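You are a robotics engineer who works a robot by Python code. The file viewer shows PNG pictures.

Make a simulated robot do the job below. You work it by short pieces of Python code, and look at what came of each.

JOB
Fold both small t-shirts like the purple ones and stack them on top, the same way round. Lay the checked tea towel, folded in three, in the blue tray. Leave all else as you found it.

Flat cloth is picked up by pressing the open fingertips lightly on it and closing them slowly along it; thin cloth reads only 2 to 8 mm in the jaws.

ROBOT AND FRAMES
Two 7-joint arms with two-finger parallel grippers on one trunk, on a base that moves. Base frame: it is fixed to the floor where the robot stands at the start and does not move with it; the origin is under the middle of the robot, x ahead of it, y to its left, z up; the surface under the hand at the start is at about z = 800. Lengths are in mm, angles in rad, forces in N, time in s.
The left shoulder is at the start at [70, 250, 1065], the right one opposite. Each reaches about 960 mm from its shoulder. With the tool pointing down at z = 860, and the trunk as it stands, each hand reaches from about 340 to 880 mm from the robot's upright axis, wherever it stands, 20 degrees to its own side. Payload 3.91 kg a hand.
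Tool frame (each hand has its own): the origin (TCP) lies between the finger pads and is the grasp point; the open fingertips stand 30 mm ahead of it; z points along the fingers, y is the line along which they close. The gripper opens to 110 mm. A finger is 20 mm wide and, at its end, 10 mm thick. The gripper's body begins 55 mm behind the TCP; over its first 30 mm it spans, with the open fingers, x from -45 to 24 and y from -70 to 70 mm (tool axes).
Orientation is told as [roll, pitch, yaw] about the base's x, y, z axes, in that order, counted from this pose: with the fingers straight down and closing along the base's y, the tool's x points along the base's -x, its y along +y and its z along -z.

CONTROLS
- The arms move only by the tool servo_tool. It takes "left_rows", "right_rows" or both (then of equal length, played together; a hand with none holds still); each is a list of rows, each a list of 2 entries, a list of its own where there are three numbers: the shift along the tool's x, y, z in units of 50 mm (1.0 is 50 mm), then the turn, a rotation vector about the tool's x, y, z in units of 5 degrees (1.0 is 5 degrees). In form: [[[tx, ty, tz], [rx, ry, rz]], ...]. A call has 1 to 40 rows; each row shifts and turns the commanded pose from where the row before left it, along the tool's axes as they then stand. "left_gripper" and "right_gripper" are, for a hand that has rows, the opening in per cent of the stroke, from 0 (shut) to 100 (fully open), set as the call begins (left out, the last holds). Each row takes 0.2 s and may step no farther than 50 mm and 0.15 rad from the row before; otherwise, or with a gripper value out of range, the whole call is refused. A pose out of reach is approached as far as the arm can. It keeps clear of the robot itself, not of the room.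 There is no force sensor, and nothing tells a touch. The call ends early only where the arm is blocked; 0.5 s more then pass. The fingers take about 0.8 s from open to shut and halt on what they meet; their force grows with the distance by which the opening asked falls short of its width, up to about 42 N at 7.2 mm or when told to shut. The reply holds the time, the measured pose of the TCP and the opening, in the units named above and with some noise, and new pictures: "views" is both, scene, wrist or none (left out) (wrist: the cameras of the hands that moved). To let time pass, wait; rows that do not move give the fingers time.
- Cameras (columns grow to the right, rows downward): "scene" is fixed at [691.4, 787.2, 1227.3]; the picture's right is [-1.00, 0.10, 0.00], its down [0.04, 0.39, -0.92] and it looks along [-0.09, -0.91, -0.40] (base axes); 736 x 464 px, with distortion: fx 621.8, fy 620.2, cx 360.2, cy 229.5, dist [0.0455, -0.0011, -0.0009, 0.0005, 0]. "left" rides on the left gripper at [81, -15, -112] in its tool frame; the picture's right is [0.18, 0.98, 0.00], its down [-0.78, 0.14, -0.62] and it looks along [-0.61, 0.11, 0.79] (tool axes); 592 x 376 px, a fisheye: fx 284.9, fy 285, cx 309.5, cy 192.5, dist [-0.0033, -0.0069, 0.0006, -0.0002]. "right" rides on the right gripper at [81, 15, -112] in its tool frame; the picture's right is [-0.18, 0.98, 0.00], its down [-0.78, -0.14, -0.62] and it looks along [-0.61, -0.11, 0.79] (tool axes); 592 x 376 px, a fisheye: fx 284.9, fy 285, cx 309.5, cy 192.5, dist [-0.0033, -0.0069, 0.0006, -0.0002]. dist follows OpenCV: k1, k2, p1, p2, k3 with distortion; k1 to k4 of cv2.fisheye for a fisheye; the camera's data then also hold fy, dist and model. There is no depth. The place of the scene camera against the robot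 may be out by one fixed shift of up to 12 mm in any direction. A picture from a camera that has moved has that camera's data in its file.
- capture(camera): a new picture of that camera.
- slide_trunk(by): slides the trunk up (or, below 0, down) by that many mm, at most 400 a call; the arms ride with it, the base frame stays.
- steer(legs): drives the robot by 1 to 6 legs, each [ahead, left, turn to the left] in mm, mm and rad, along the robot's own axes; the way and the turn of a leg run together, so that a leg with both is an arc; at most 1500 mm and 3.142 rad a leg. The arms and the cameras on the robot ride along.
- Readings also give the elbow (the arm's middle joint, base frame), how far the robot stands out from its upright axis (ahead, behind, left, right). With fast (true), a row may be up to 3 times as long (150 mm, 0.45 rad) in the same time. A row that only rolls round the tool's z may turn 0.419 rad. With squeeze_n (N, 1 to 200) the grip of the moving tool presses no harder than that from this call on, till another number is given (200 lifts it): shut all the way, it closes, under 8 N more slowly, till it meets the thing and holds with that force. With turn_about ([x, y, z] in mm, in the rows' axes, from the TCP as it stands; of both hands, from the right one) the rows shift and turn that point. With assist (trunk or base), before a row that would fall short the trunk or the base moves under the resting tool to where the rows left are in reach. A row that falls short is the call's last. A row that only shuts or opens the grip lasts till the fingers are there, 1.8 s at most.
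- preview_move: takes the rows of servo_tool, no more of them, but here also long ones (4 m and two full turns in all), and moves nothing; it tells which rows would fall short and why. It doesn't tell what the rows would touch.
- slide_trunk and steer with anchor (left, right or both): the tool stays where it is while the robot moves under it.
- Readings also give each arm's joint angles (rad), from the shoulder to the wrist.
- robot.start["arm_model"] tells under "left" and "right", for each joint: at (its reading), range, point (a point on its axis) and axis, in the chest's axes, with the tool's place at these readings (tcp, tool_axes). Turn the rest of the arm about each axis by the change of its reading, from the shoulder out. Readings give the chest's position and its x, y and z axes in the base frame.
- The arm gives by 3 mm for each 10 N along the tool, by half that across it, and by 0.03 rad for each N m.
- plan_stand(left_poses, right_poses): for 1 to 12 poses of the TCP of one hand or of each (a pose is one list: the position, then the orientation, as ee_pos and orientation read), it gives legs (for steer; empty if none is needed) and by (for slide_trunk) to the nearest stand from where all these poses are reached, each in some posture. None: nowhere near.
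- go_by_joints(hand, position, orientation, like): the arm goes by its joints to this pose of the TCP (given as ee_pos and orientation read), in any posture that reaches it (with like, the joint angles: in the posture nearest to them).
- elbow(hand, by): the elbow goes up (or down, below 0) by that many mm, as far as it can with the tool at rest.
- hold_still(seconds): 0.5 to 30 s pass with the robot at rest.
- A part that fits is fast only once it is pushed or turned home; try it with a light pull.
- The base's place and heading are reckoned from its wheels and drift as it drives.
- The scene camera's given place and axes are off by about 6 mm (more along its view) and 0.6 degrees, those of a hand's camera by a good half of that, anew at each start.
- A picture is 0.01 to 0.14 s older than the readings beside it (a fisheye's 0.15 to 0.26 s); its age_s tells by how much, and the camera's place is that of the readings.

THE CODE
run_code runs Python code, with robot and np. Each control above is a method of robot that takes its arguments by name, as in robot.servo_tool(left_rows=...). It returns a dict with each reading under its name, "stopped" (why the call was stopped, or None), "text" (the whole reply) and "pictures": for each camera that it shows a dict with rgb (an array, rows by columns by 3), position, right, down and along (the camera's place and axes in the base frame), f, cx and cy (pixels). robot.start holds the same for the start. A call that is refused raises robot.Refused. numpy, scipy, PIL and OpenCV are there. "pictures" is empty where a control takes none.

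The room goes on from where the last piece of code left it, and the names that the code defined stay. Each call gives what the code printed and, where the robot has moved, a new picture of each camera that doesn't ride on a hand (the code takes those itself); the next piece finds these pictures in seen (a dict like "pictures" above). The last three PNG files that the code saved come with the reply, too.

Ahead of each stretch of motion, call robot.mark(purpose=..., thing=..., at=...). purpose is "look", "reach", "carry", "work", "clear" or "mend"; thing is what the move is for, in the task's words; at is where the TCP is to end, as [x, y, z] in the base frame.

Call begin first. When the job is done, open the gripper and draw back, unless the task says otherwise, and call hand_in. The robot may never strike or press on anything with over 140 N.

Request:
begin()

```text
The code runs in /workdir/runs/start0.
clock: 0.0
left_ee_pos: [441.3, 336.9, 964.3]
left_orientation: [0.0, 0.004, 0.001]
left_finger_gap: 110.1
left_joint angles: [1.107, 1.133, -0.738, 2.196, 1.649, -2.009, 0.998]
left_elbow: [238.4, 604.9, 996.2]
right_ee_pos: [485.7, -126.3, 1034.3]
right_orientation: [0.0, 0.002, 0.0]
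right_finger_gap: 110.1
right_joint angles: [1.546, 0.578, -1.086, 1.974, -1.396, 2.011, -1.71]
right_elbow: [415.7, -454.0, 1064.1]
trunk travel left (down, up): [-500.0, 440.0]
robot x, y, heading: [-0.1, -0.2, 0.007]
stands out: [530.0, 290.0, 691.0, 533.0]
chest position: [4.3, 0.6, 1064.2]
chest axes: [[1.0, 0.0, -0.0035], [0.0, 1.0, -0.0008], [0.0035, 0.0008, 1.0]]
at 0 s; pictures: scene
```

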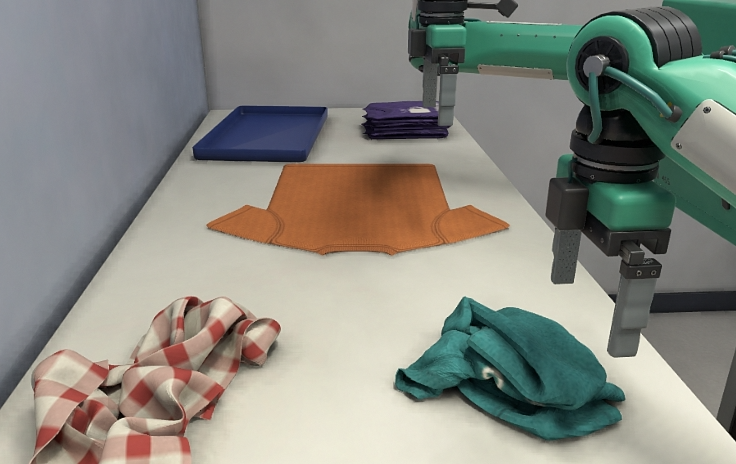

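```python
import cv2, json
from PIL import Image
print(robot.start.keys())
print(robot.start["text"])
P={}
for c in ["scene","left","right"]:
    r=robot.capture(camera=c)
    p=r["pictures"][c]; P[c]=p
    print(c,{k:(v if k!='rgb' else v.shape) for k,v in p.items()})
    Image.fromarray(p['rgb']).resize((p['rgb'].shape[1]*2,p['rgb'].shape[0]*2),Image.LANCZOS).save(f"{c}0.png")
print(robot.start["arm_model"])
```

```text
dict_keys(['stopped', 'text', 'clock', 'left_ee_pos', 'left_orientation', 'left_finger_gap', 'left_joint angles', 'left_elbow', 'right_ee_pos', 'right_orientation', 'right_finger_gap', 'right_joint angles', 'right_elbow', 'trunk travel left (down, up)', 'robot x, y, heading', 'stands out', 'chest position', 'chest axes', 'pictures', 'arm_model'])
clock: 0.0
left_ee_pos: [441.3, 336.9, 964.3]
left_orientation: [0.0, 0.004, 0.001]
left_finger_gap: 110.1
left_joint angles: [1.107, 1.133, -0.738, 2.196, 1.649, -2.009, 0.998]
left_elbow: [238.4, 604.9, 996.2]
right_ee_pos: [485.7, -126.3, 1034.3]
right_orientation: [0.0, 0.002, 0.0]
right_finger_gap: 110.1
right_joint angles: [1.546, 0.578, -1.086, 1.974, -1.396, 2.011, -1.71]
right_elbow: [415.7, -454.0, 1064.1]
trunk travel left (down, up): [-500.0, 440.0]
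robot x, y, heading: [-0.1, -0.2, 0.007]
stands out: [530.0, 290.0, 691.0, 533.0]
chest position: [4.3, 0.6, 1064.2]
chest axes: [[1.0, 0.0, -0.0035], [0.0, 1.0, -0.0008], [0.0035, 0.0008, 1.0]]
scene {'position': array([ 691.4,  787.2, 1227.3]), 'right': array([-0.9953,  0.097 ,  0.    ]), 'down': array([ 0.0383,  0.3935, -0.9185]), 'along': array([-0.0891, -0.9142, -0.3954]), 'f': 621.8, 'cx': 360.2, 'cy': 229.5, 'fy': 620.2, 'dist': array([ 0.0455, -0.0011, -0.0009,  0.0005,  0.    ]), 'model': 'radial', 'age_s': 0.125, 'rgb': (464, 736, 3)}
left {'position': array([ 359. ,  322.5, 1077.3]), 'right': array([-1.781e-01,  9.840e-01,  3.000e-04]), 'down': array([0.7759, 0.1402, 0.6152]), 'along': array([ 0.6052,  0.1099, -0.7885]), 'f': 284.9, 'cx': 309.5, 'cy': 192.5, 'fy': 285.0, 'dist': array([-0.0033, -0.0069,  0.0006, -0.0002]), 'model': 'fisheye', 'age_s': 0.209, 'rgb': (376, 592, 3)}
right {'position': array([ 405.5, -110.1, 1147. ]), 'right': array([ 1.774e-01,  9.841e-01, -3.000e-04]), 'down': array([ 0.7767, -0.1399,  0.6141]), 'along': array([ 0.6043, -0.1092, -0.7892]), 'f': 284.9, 'cx': 309.5, 'cy': 192.5, 'fy': 285.0, 'dist': array([-0.0033, -0.0069,  0.0006, -0.0002]), 'model': 'fisheye', 'age_s': 0.19, 'rgb': (376, 592, 3)}
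{'left': {'at': [1.10602, 1.13272, -0.7388, 2.19597, 1.64881, -2.00922, 0.99903], 'range': [[-1.15192, 2.96706], [-0.40143, 2.56563], [-2.56563, 2.56563], [0.03491, 2.51327], [-2.86234, 2.86234], [-2.00713, 2.00713], [-3.00197, 3.00197]], 'point': [[66.3, 173.6, 0.7], [66.3, 249.2, 0.8], [111.8, 357.9, -21.8], [235.7, 605.7, -66.7], [309.8, 526.9, -14.6], [432.4, 335.2, 92.7], [432.7, 335.2, 37.7]], 'axis': [[0.0, -1.0, -0.0008], [0.4451, -0.0007, 0.8955], [-0.3798, -0.9057, 0.1881], [0.2998, -0.3129, -0.9012], [-0.4873, 0.7619, -0.4266], [-0.841, -0.541, -0.0055], [-0.0059, -0.001, 1.0]], 'slides': [False, False, False, False, False, False, False], 'tcp': [433.5, 335.4, -97.3], 'tool_axes': [[-1.0, 0.0001, -0.0059], [0.0001, 1.0, 0.001], [0.0059, 0.001, -1.0]]}, 'right': {'at': [1.54549, 0.57683, -1.08542, 1.97467, -1.39679, 2.01062, -1.7106], 'range': [[-1.15192, 2.96706], [-0.40143, 2.56563], [-2.56563, 2.56563], [0.03491, 2.51327], [-2.86234, 2.86234], [-2.00713, 2.00713], [-3.00197, 3.00197]], 'point': [[66.3, -175.2, 0.4], [66.3, -250.8, 0.4], [166.8, -316.3, -1.9], [411.3, -454.2, 2.0], [445.2, -352.3, 55.9], [476.3, -127.0, 163.3], [476.6, -126.9, 108.3]], 'axis': [[0.0, -1.0, -0.0008], [-0.0218, 0.0008, -0.9998], [0.838, -0.5454, -0.0187], [-0.2352, -0.3918, 0.8895], [0.1235, 0.8957, 0.4272], [-0.9902, 0.1393, -0.0058], [0.006, 0.0007, -1.0]], 'slides': [False, False, False, False, False, False, False], 'tcp': [477.4, -126.8, -26.7], 'tool_axes': [[-1.0, -0.0001, -0.006], [-0.0001, 1.0, 0.0007], [0.006, 0.0007, -1.0]]}}
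at 0 s; pictures: scene0.png, left0.png, right0.png
```

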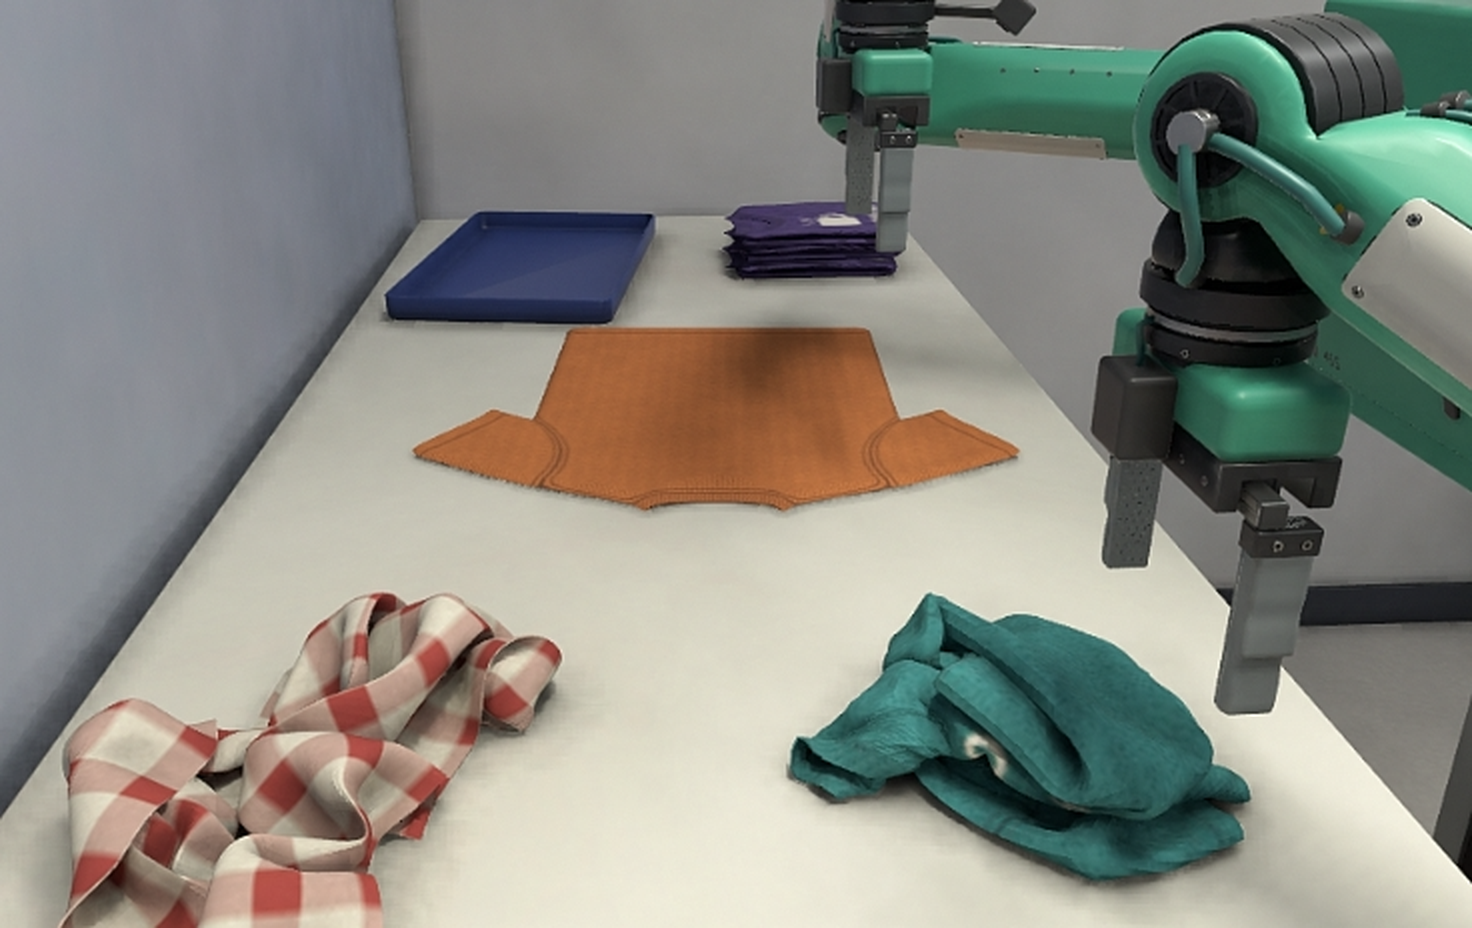

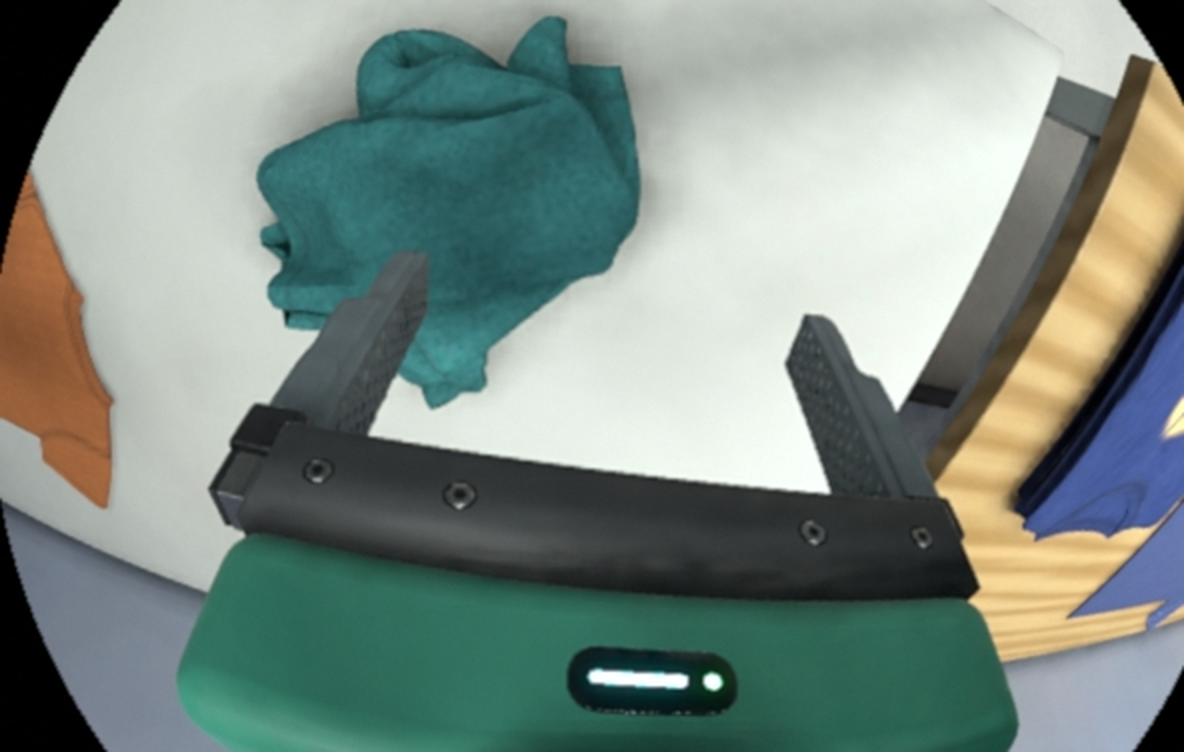

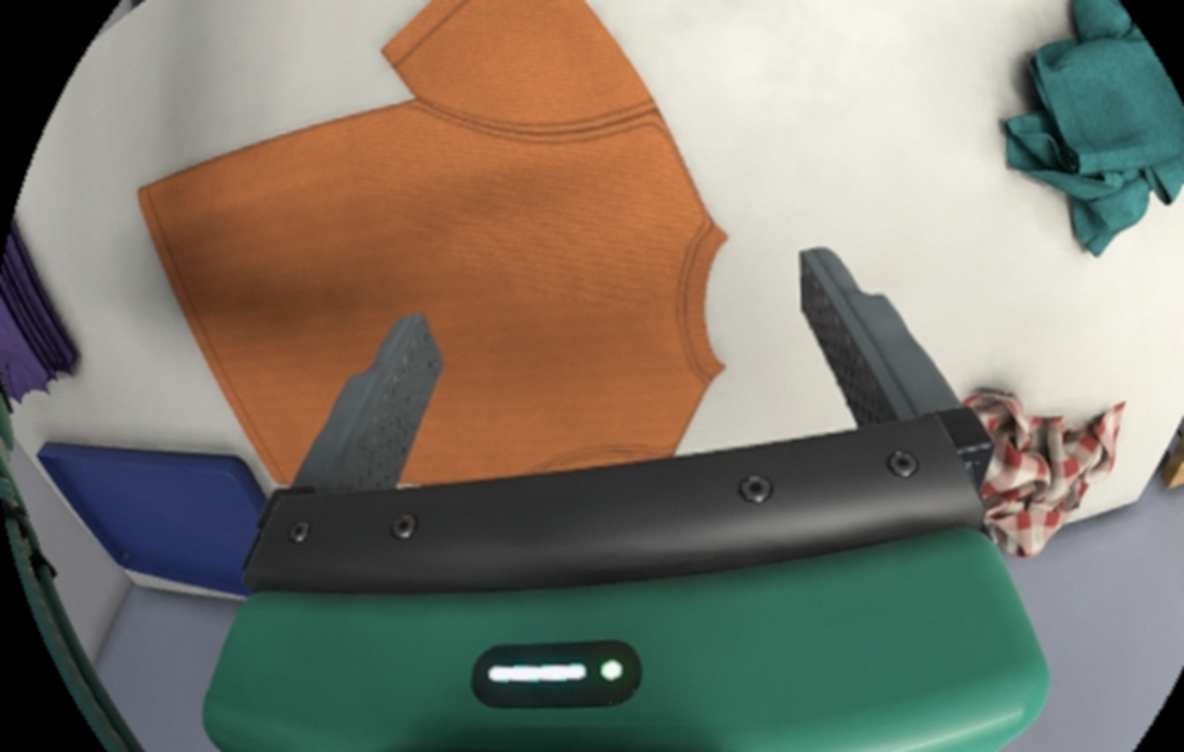

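```python
from scipy.spatial.transform import Rotation as Rot
from PIL import ImageDraw
def Rc(p): return np.array([p['right'],p['down'],p['along']],float)
def proj(p,X):
    X=np.asarray(X,float); sh=X.shape[:-1]
    Q=(X.reshape(-1,3)-p['position'])@Rc(p).T
    d=p['dist']
    if p['model']=='fisheye':
        r=np.hypot(Q[:,0],Q[:,1])+1e-9; th=np.arctan2(r,Q[:,2])
        td=th*(1+d[0]*th**2+d[1]*th**4+d[2]*th**6+d[3]*th**8)
        x=Q[:,0]/r*td; y=Q[:,1]/r*td
        bad=th>1.25
    else:
        z=np.where(Q[:,2]>1,Q[:,2],1); a=Q[:,0]/z; b=Q[:,1]/z; r2=a*a+b*b
        k=1+d[0]*r2+d[1]*r2**2+d[4]*r2**3
        x=a*k+2*d[2]*a*b+d[3]*(r2+2*a*a); y=b*k+d[2]*(r2+2*b*b)+2*d[3]*a*b
        bad=(Q[:,2]<=1)|(r2>1.5)
    u=np.stack([p['f']*x+p['cx'],p['fy']*y+p['cy']],-1); u[bad]=-1000
    return u.reshape(*sh,2)
def ray(p,u,v):
    K=np.array([[p['f'],0,p['cx']],[0,p['fy'],p['cy']],[0,0,1.]])
    if p['model']=='fisheye':
        x=(u-p['cx'])/p['f']; y=(v-p['cy'])/p['fy']; td=np.hypot(x,y)+1e-12; th=td; d=p['dist']
        for _ in range(20): th=td/(1+d[0]*th**2+d[1]*th**4+d[2]*th**6+d[3]*th**8)
        q=np.array([x/td*np.sin(th),y/td*np.sin(th),np.cos(th)])
    else:
        a=cv2.undistortPoints(np.array([[[u,v]]],float),K,np.array(p['dist'],float))[0,0]; q=np.array([a[0],a[1],1]); q/=np.linalg.norm(q)
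    return q@Rc(p)
def hit(p,u,v,z=800):
    d=ray(p,u,v); return p['position']+d*(z-p['position'][2])/d[2]
def tri(obs):
    A=np.zeros((3,3));b=np.zeros(3)
    for p,u,v in obs:
        d=ray(p,u,v); M=np.eye(3)-np.outer(d,d); A+=M; b+=M@p['position']
    X=np.linalg.solve(A,b)
    return X,[float(np.linalg.norm(np.cross(X-p['position'],ray(p,u,v)))) for p,u,v in obs]
def ortho(p,xr=(250,1100),yr=(-900,800),z=800,s=1.0,grid=50,name=None):
    # picture: up=+x, left=+y
    xs=np.arange(xr[1],xr[0],-1/s); ys=np.arange(yr[1],yr[0],-1/s)
    Y,X=np.meshgrid(ys,xs); U=proj(p,np.stack([X,Y,np.full_like(X,z)],-1)).astype(np.float32)
    im=cv2.remap(p['rgb'],U[...,0],U[...,1],cv2.INTER_CUBIC)
    if grid:
        ov=im.copy()
        for x in range(int(np.ceil(xr[0]/grid)*grid),int(xr[1]),grid):
            r=int(round((xr[1]-x)*s)); cv2.line(ov,(0,r),(im.shape[1],r),(0,0,0) if x%100 else (255,255,0),1)
        for y in range(int(np.ceil(yr[0]/grid)*grid),int(yr[1]),grid):
            c=int(round((yr[1]-y)*s)); cv2.line(ov,(c,0),(c,im.shape[0]),(0,0,0) if y%100 else (255,255,0),1)
        im=cv2.addWeighted(im,0.75,ov,0.25,0)
        st=grid if s*grid>=50 else grid*2
        for x in range(int(np.ceil(xr[0]/st)*st),int(xr[1]),st):
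            cv2.putText(im,str(x),(2,int((xr[1]-x)*s)+4),0,0.45,(255,0,255),1,cv2.LINE_AA)
        for y in range(int(np.ceil(yr[0]/st)*st),int(yr[1]),st):
            cv2.putText(im,str(y),(int((yr[1]-y)*s)-14,12),0,0.45,(255,0,255),1,cv2.LINE_AA)
    if name: Image.fromarray(im).save(name)
    return im
def crop(p,box,k=4,name='crop.png'):
    im=Image.fromarray(p['rgb']).crop(box); im=im.resize((im.width*k,im.height*k),Image.BICUBIC); im.save(name); return im
ortho(P['scene'],s=0.9,name='o_scene.png');ortho(P['right'],s=0.9,name='o_right.png')
crop(P['scene'],(340,80,480,160),8,'crop.png')
```

```text
at 0 s; pictures: o_scene.png, o_right.png, crop.png
```

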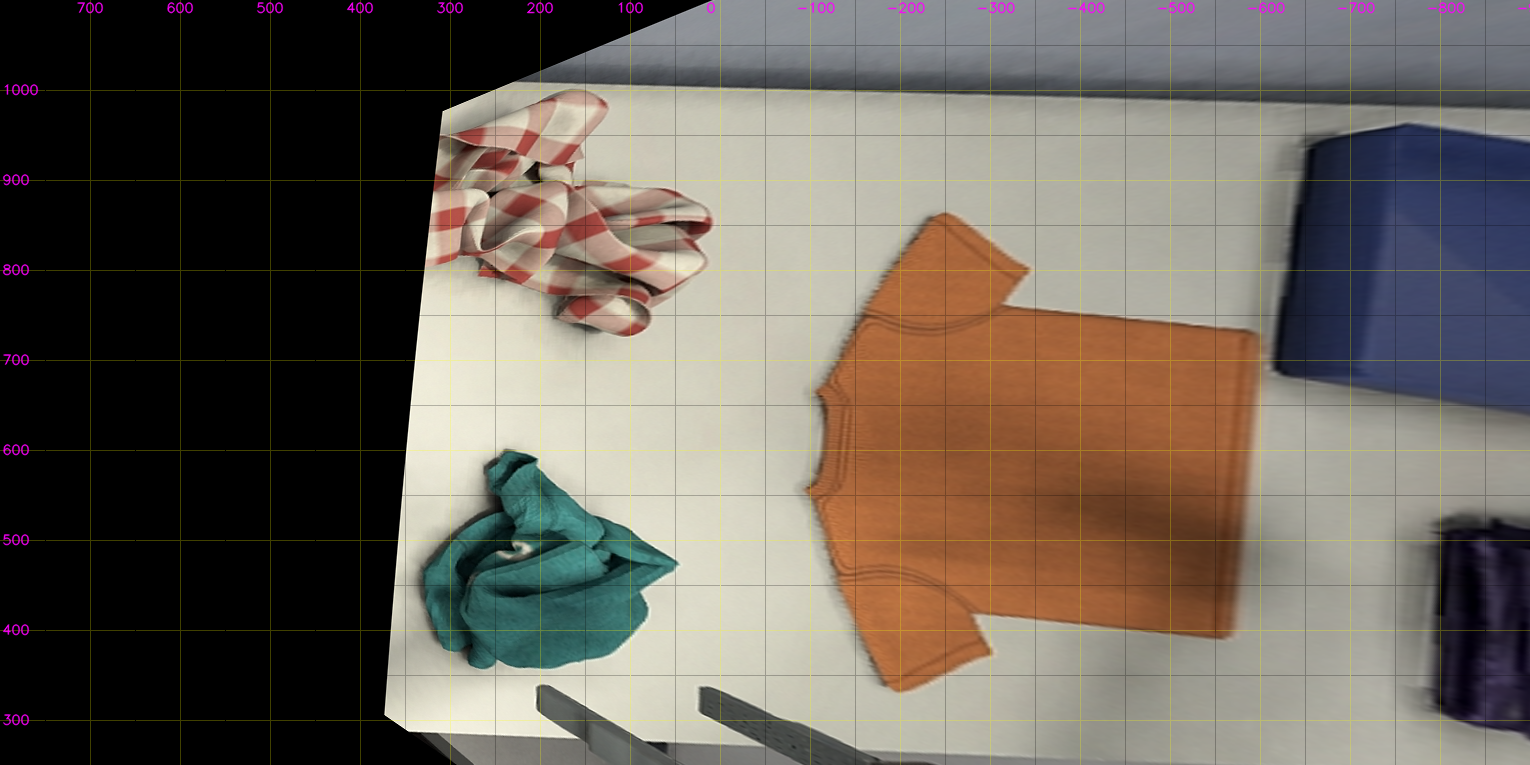

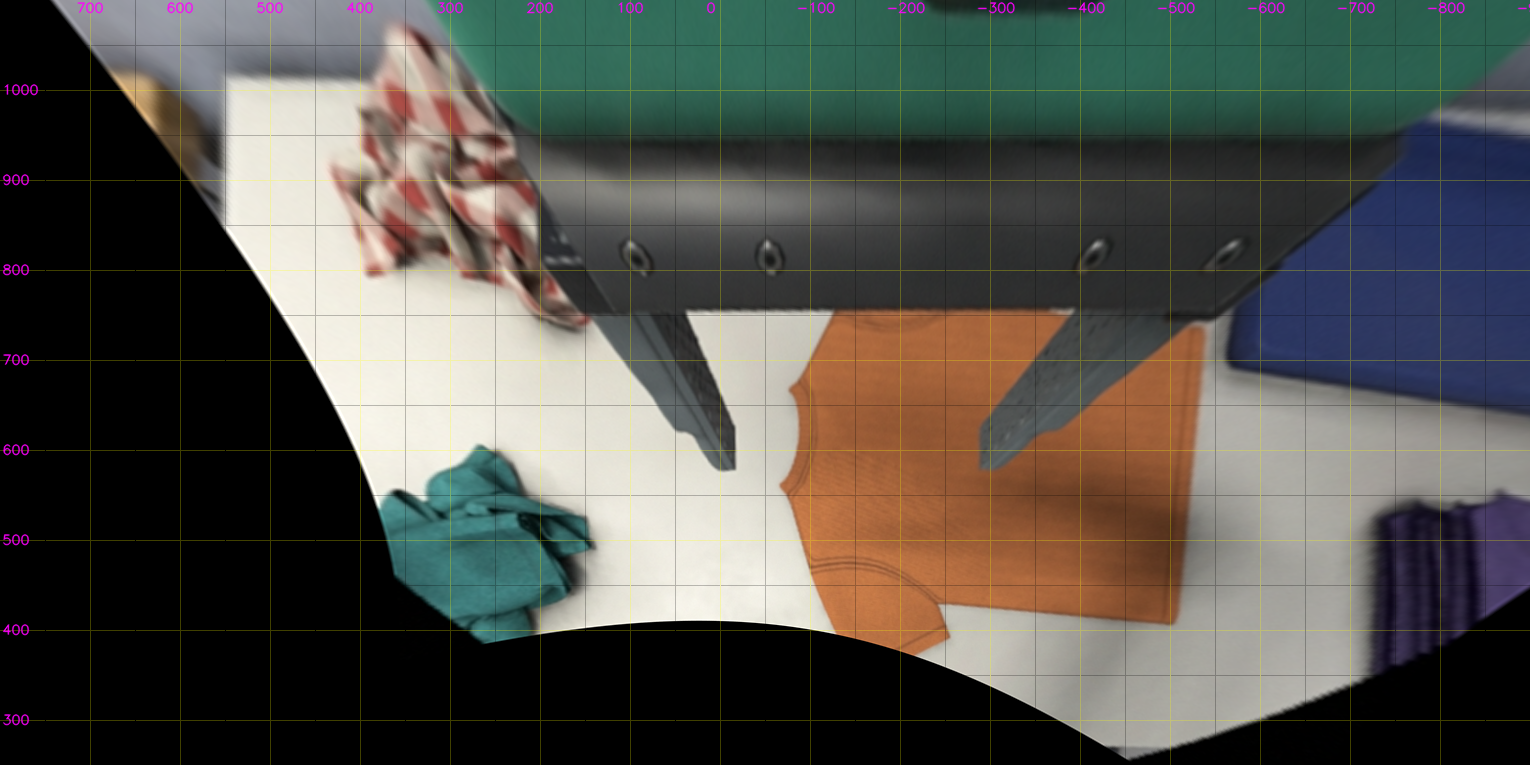

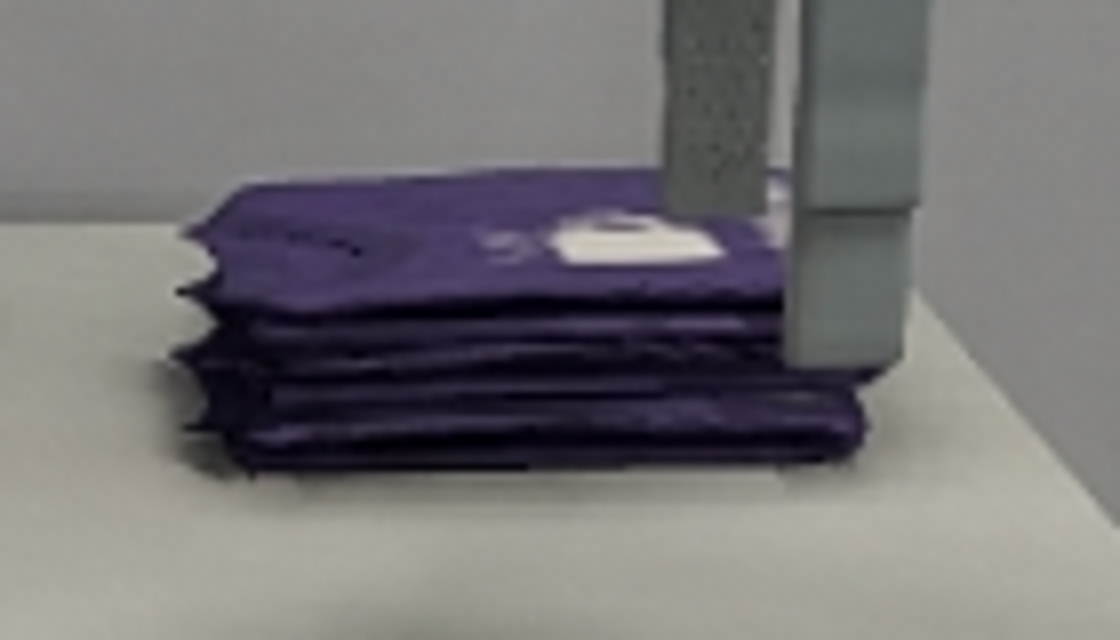

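```python
def cropg(p,box,k=4,name='crop.png',step=20):
    im=np.array(Image.fromarray(p['rgb']).crop(box).resize(((box[2]-box[0])*k,(box[3]-box[1])*k),Image.BICUBIC))
    for u in range((box[0]//step+1)*step,box[2],step):
        c=int((u-box[0]+0.5)*k); cv2.line(im,(c,0),(c,8),(255,0,255),1); cv2.putText(im,str(u),(c-12,20),0,0.4,(255,0,255),1,cv2.LINE_AA)
    for v in range((box[1]//step+1)*step,box[3],step):
        c=int((v-box[1]+0.5)*k); cv2.line(im,(0,c),(8,c),(255,0,255),1); cv2.putText(im,str(v),(10,c+4),0,0.4,(255,0,255),1,cv2.LINE_AA)
    Image.fromarray(im).save(name)
cropg(P['scene'],(180,90,540,270),4,'a.png')
cropg(P['right'],(0,0,400,310),4,'b.png')
cropg(P['left'],(0,0,350,310),4,'c.png')
```

```text
at 0 s; pictures: a.png, b.png, c.png
```

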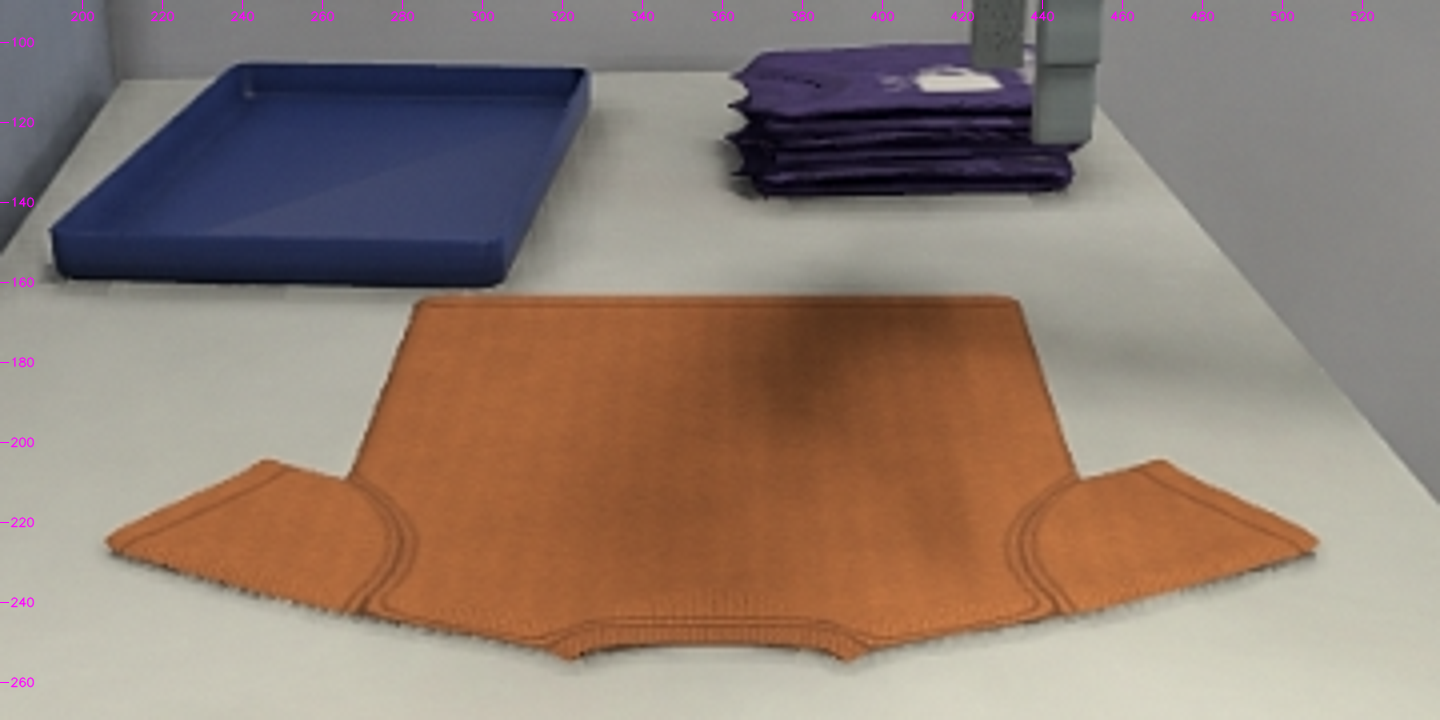

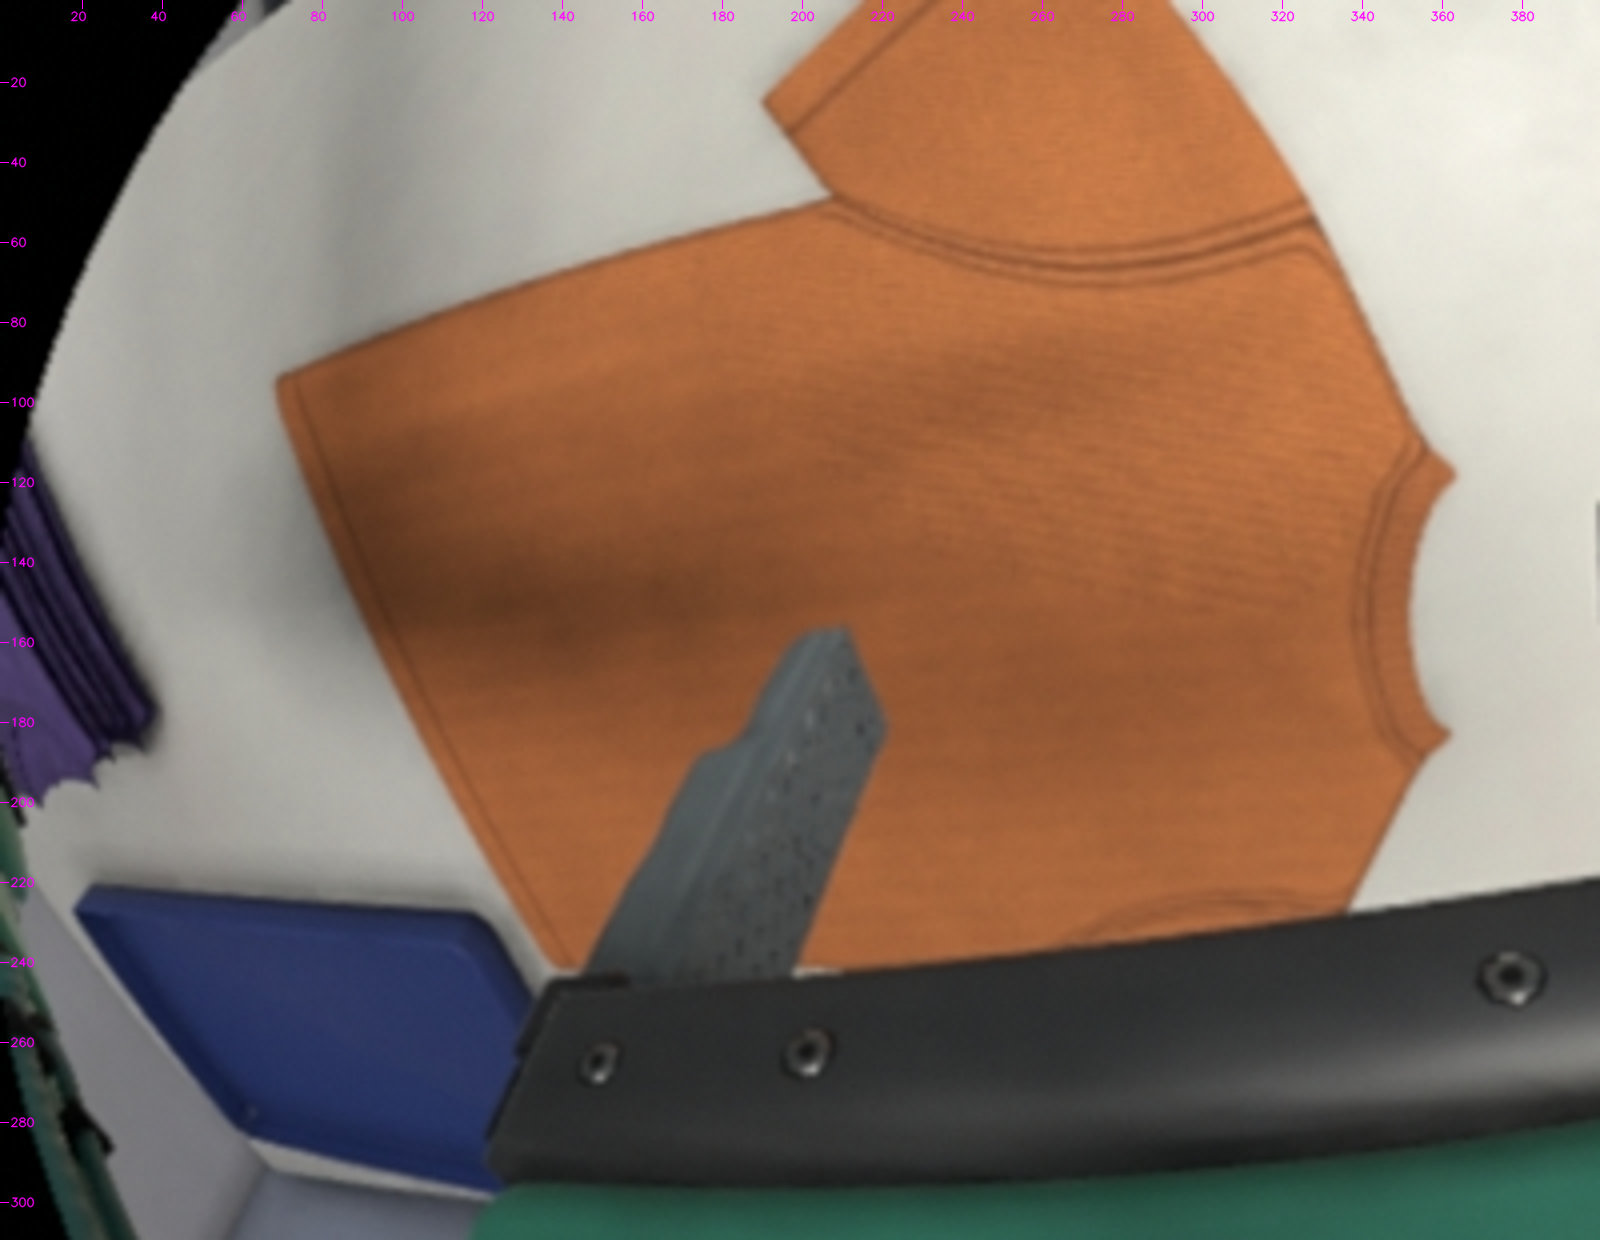

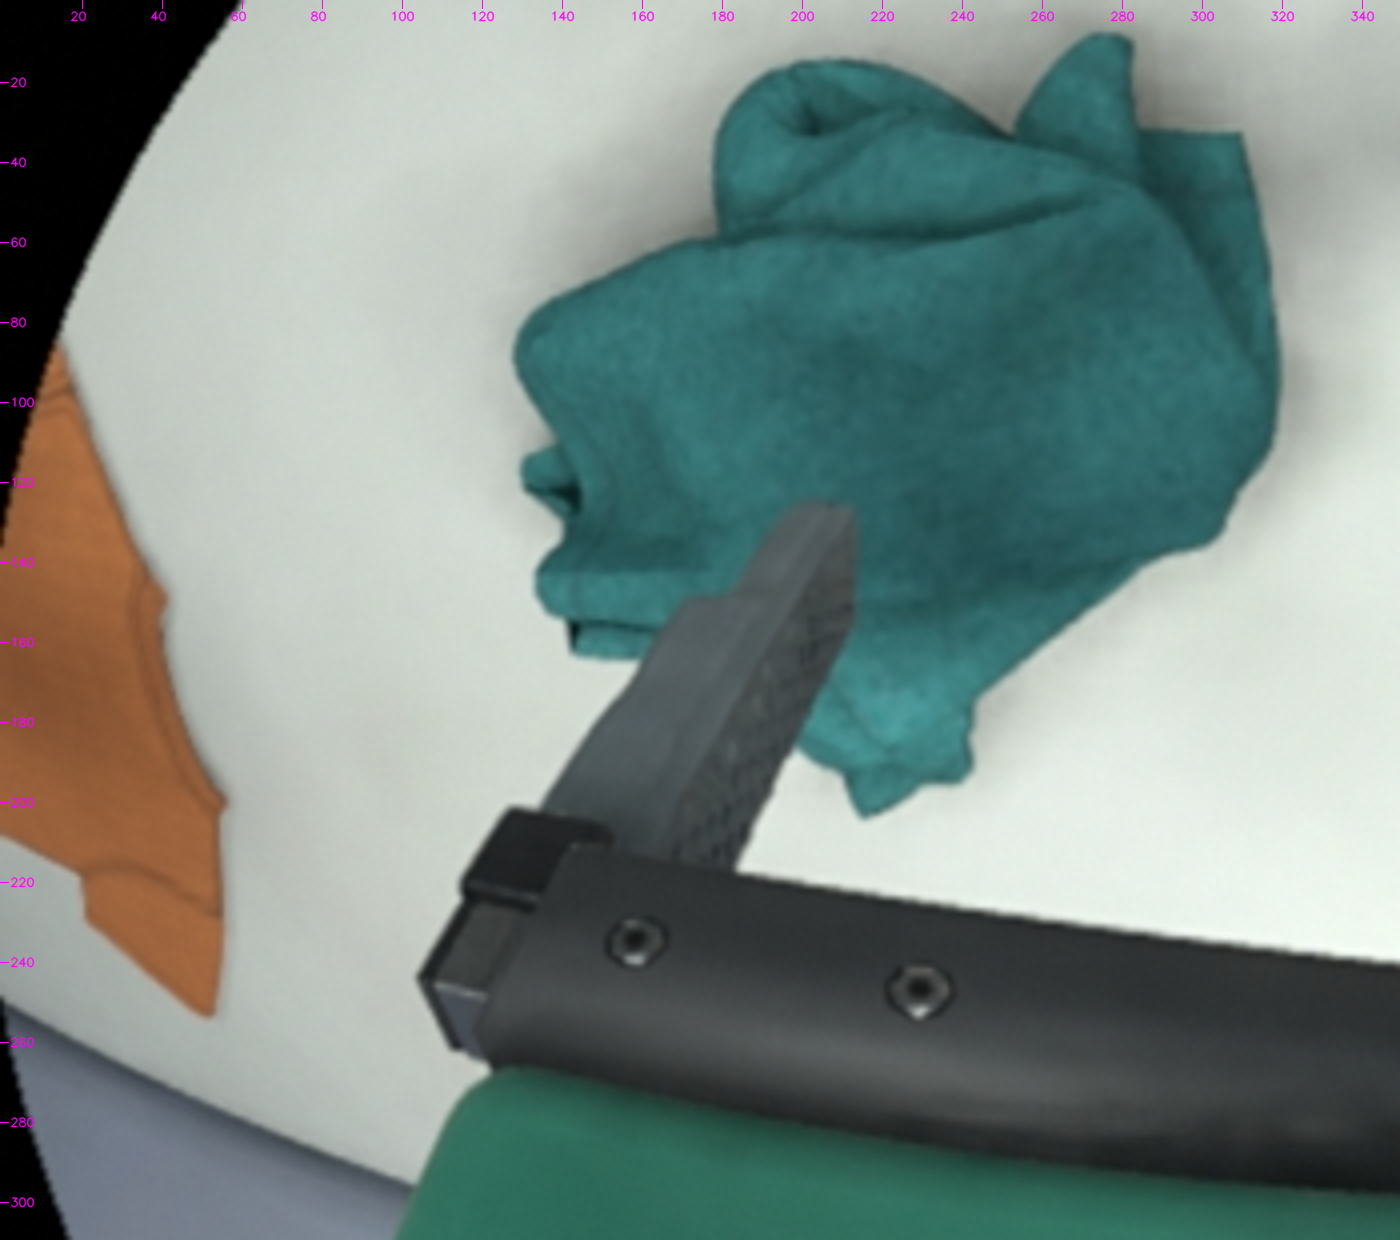

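```python
def px(box,k,X,Y): return (box[0]+X/k-0.5, box[1]+Y/k-0.5)
S=lambda X,Y:px((180,90),4,X,Y); B=lambda X,Y:px((0,0),4,X,Y)
pts={'cn':{'scene':S(850,660),'right':B(1455,476),'left':B(167,600)},
'cf':{'scene':S(572,658),'right':B(1450,736),'left':B(227,802)},
'an':{'scene':S(1080,480),'right':B(832,197)},
'sln':{'scene':S(1161,460),'right':B(762,102)},
'hn':{'scene':S(1017,297),'right':B(276,381)},
'hf':{'scene':S(418,298),'right':B(555,965)},
'shn':{'scene':S(1065,612),'right':B(1314,217)},
'stf':{'scene':S(106,543),'left':B(211,1017)},
'slf':{'scene':S(268,460),'left':B(86,918)},
'af':{'scene':S(348,480),'left':B(80,876)}}
for k,o in pts.items():
    X,e=tri([(P[c],*uv) for c,uv in o.items()]); print(k,X.round(1),np.round(e,1),[hit(P[c],*uv).round(0)[:2] for c,uv in o.items()])
# draw fingertip predictions
im=cv2.resize(P['scene']['rgb'],None,fx=4,fy=4,interpolation=cv2.INTER_CUBIC)
for h in ['left','right']:
    T=np.array(robot.start[h+'_ee_pos'])
    for sy in (-1,1):
        for dx in (-10,10):
            for dy in (55,65):
                u=proj(P['scene'],T+[dx,sy*dy,-30]); cv2.circle(im,(int((u[0]+.5)*4),int((u[1]+.5)*4)),2,(255,0,0),-1)
Image.fromarray(im[800:1500,2100:2750]).resize((1300,1400)).save('a.png')
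Image.fromarray(im[300:600,1600:1900]).resize((1200,1200)).save('b.png')
```

```text
cn [558.6 -66.4 808.8] [4.8 1.1 5. ] [array([555., -96.]), array([562., -66.]), array([562., -70.])]
cf [663.9 -76.7 808.6] [5.9 1.7 5.1] [array([ 664., -108.]), array([668., -76.]), array([669., -80.])]
an [ 429.2 -235.5  817.1] [1.1 1.1] [array([ 419., -279.]), array([ 429., -242.])]
sln [ 392.1 -245.5  822.1] [1.2 1.2] [array([ 375., -301.]), array([ 392., -255.])]
hn [ 408.7 -471.9  828.9] [1.8 1.8] [array([ 389., -566.]), array([ 407., -503.])]
hf [ 726.7 -523.7  817. ] [6.7 6.7] [array([ 732., -598.]), array([ 734., -536.])]
shn [ 467. -100.  815.] [0.7 0.7] [array([ 459., -133.]), array([469., -99.])]
stf [ 856.1 -203.8  810.5] [6.4 6.4] [array([ 864., -246.]), array([ 864., -210.])]
slf [ 794.5 -290.2  813.3] [6.2 6.2] [array([ 800., -343.]), array([ 806., -305.])]
af [ 757.7 -270.6  810.3] [5.6 5.6] [array([ 761., -312.]), array([ 764., -280.])]
at 0 s; pictures: a.png, b.png
```

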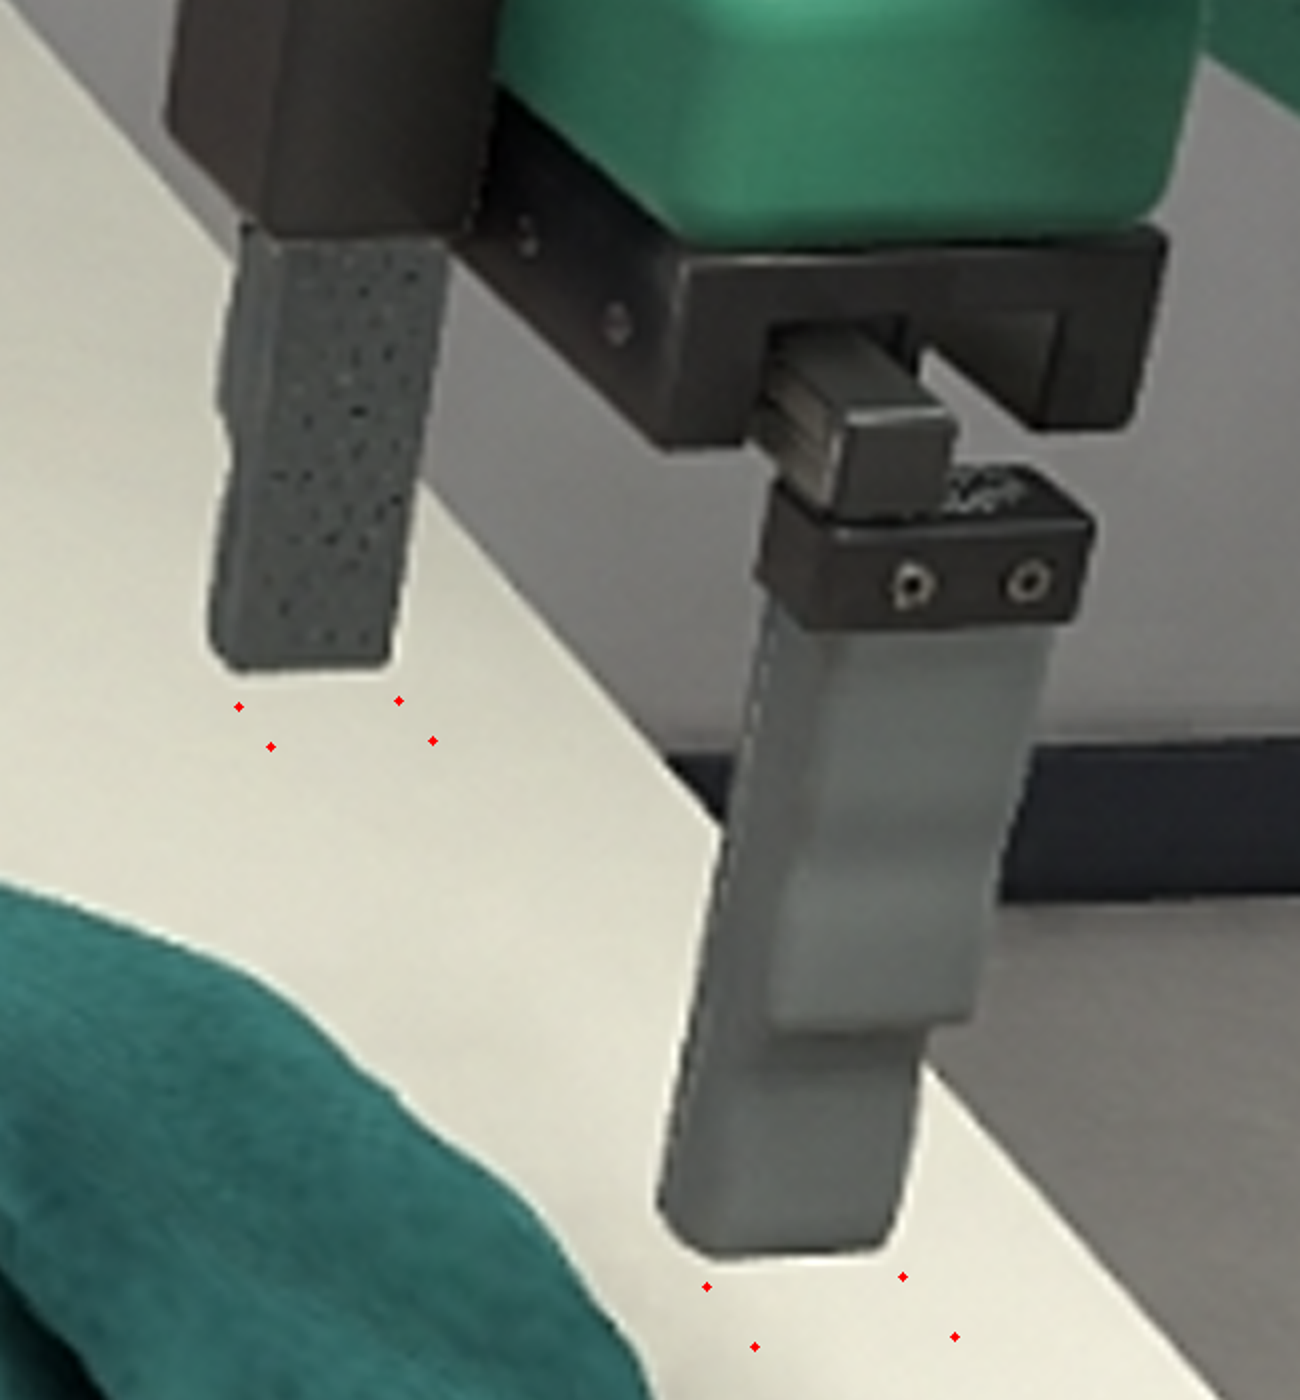

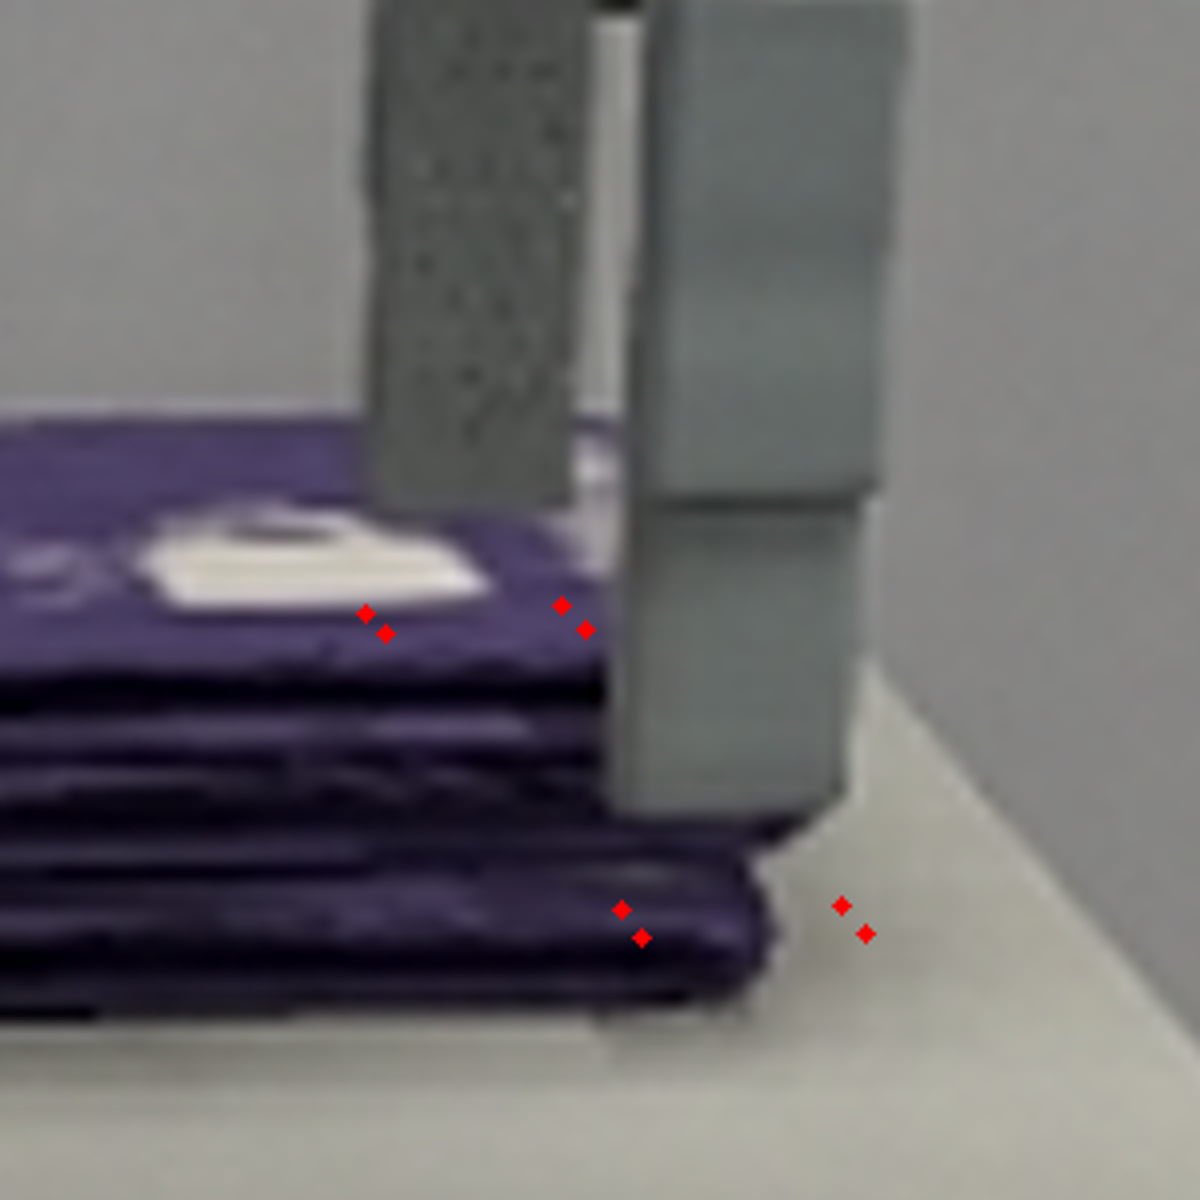

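```python
from scipy.optimize import least_squares
def adj(p,c):
    q=dict(p); R=Rc(p); R2=Rot.from_rotvec(c[3:6]).as_matrix()@R
    q['position']=np.array(p['position'])+c[:3]@R; q['right'],q['down'],q['along']=R2; return q
TL=np.array(robot.start['left_ee_pos']);TR=np.array(robot.start['right_ee_pos'])
A=lambda X,Y:px((525,200),8,X,Y); Bb=lambda X,Y:px((400,75),16,X,Y)
known=[(TL+[10,-55,-30],A(232,673)),(TL+[-10,-55,-30],A(392,667)),(TL+[10,65,-30],A(708,1262)),(TL+[-10,65,-30],A(893,1250)),
(TR+[10,-55,-30],Bb(385,512)),(TR+[-10,-55,-30],Bb(578,505)),(TR+[10,65,-30],Bb(622,818)),(TR+[-10,65,-30],Bb(848,812))]
names=list(pts)
def res(v):
    C={'scene':adj(P['scene'],v[0:6]),'left':adj(P['left'],v[6:12]),'right':adj(P['right'],v[12:18])}
    z=v[18]; r=[]
    for i,k in enumerate(names):
        X=np.r_[v[19+2*i:21+2*i],z]
        for c,uv in pts[k].items(): r+=list((proj(C[c],X)-uv)/0.8)
    for X,uv in known: r+=list((proj(C['scene'],X)-uv)/1.2)
    r+=list(v[0:3]/8)+list(v[3:6]/0.009)+list(v[6:9]/2.5)+list(v[9:12]/0.005)+list(v[12:15]/2.5)+list(v[15:18]/0.005)+[(z-803)/10]
    return np.array(r)
v0=np.r_[np.zeros(18),803,np.concatenate([hit(P['scene'],*pts[k]['scene'])[:2] for k in names])]
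s=least_squares(res,v0,x_scale='jac'); v=s.x
print(np.round(v[:19],4), np.sqrt(np.mean(s.fun**2)))
cov=np.linalg.inv(s.jac.T@s.jac); print(np.sqrt(np.diag(cov))[:21].round(3))
for i,k in enumerate(names): print(k,v[19+2*i:21+2*i].round(1))
CAL={'scene':v[0:6],'left':v[6:12],'right':v[12:18]}
def cap(c):
    return adj(robot.capture(camera=c)['pictures'][c],CAL[c])
PC={c:adj(P[c],CAL[c]) for c in P}
ortho(PC['scene'],xr=(200,1100),yr=(-1200,500),s=0.9,name='o_scene.png');ortho(PC['left'],xr=(200,1100),yr=(-500,1000),s=0.9,name='o_left.png')
```

```text
[ 6.504000e+00  2.003800e+00 -4.702500e+00  1.070000e-02  6.100000e-03
 -5.000000e-04  6.164000e-01 -9.572000e-01 -7.500000e-03  2.000000e-04
 -3.000000e-04 -1.400000e-03  3.707000e-01 -8.849000e-01 -2.945700e+00
 -1.200000e-03  1.800000e-03  1.600000e-03  8.012668e+02] 0.42908990993381285
[3.048e+00 2.368e+00 3.266e+00 3.000e-03 3.000e-03 3.000e-03 2.230e+00
 1.960e+00 2.153e+00 4.000e-03 3.000e-03 4.000e-03 2.350e+00 1.744e+00
 1.847e+00 4.000e-03 4.000e-03 4.000e-03 1.733e+00 1.326e+00 2.774e+00]
cn [558.8 -65.8]
cf [665.3 -76.3]
an [ 427.  -241.6]
sln [ 388.5 -255.5]
hn [ 404.1 -505.1]
hf [ 733.2 -538.3]
shn [466.2 -99.2]
stf [ 860.1 -207.8]
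slf [ 798.9 -298.5]
af [ 760.1 -273. ]
at 0 s; pictures: o_scene.png, o_left.png
```

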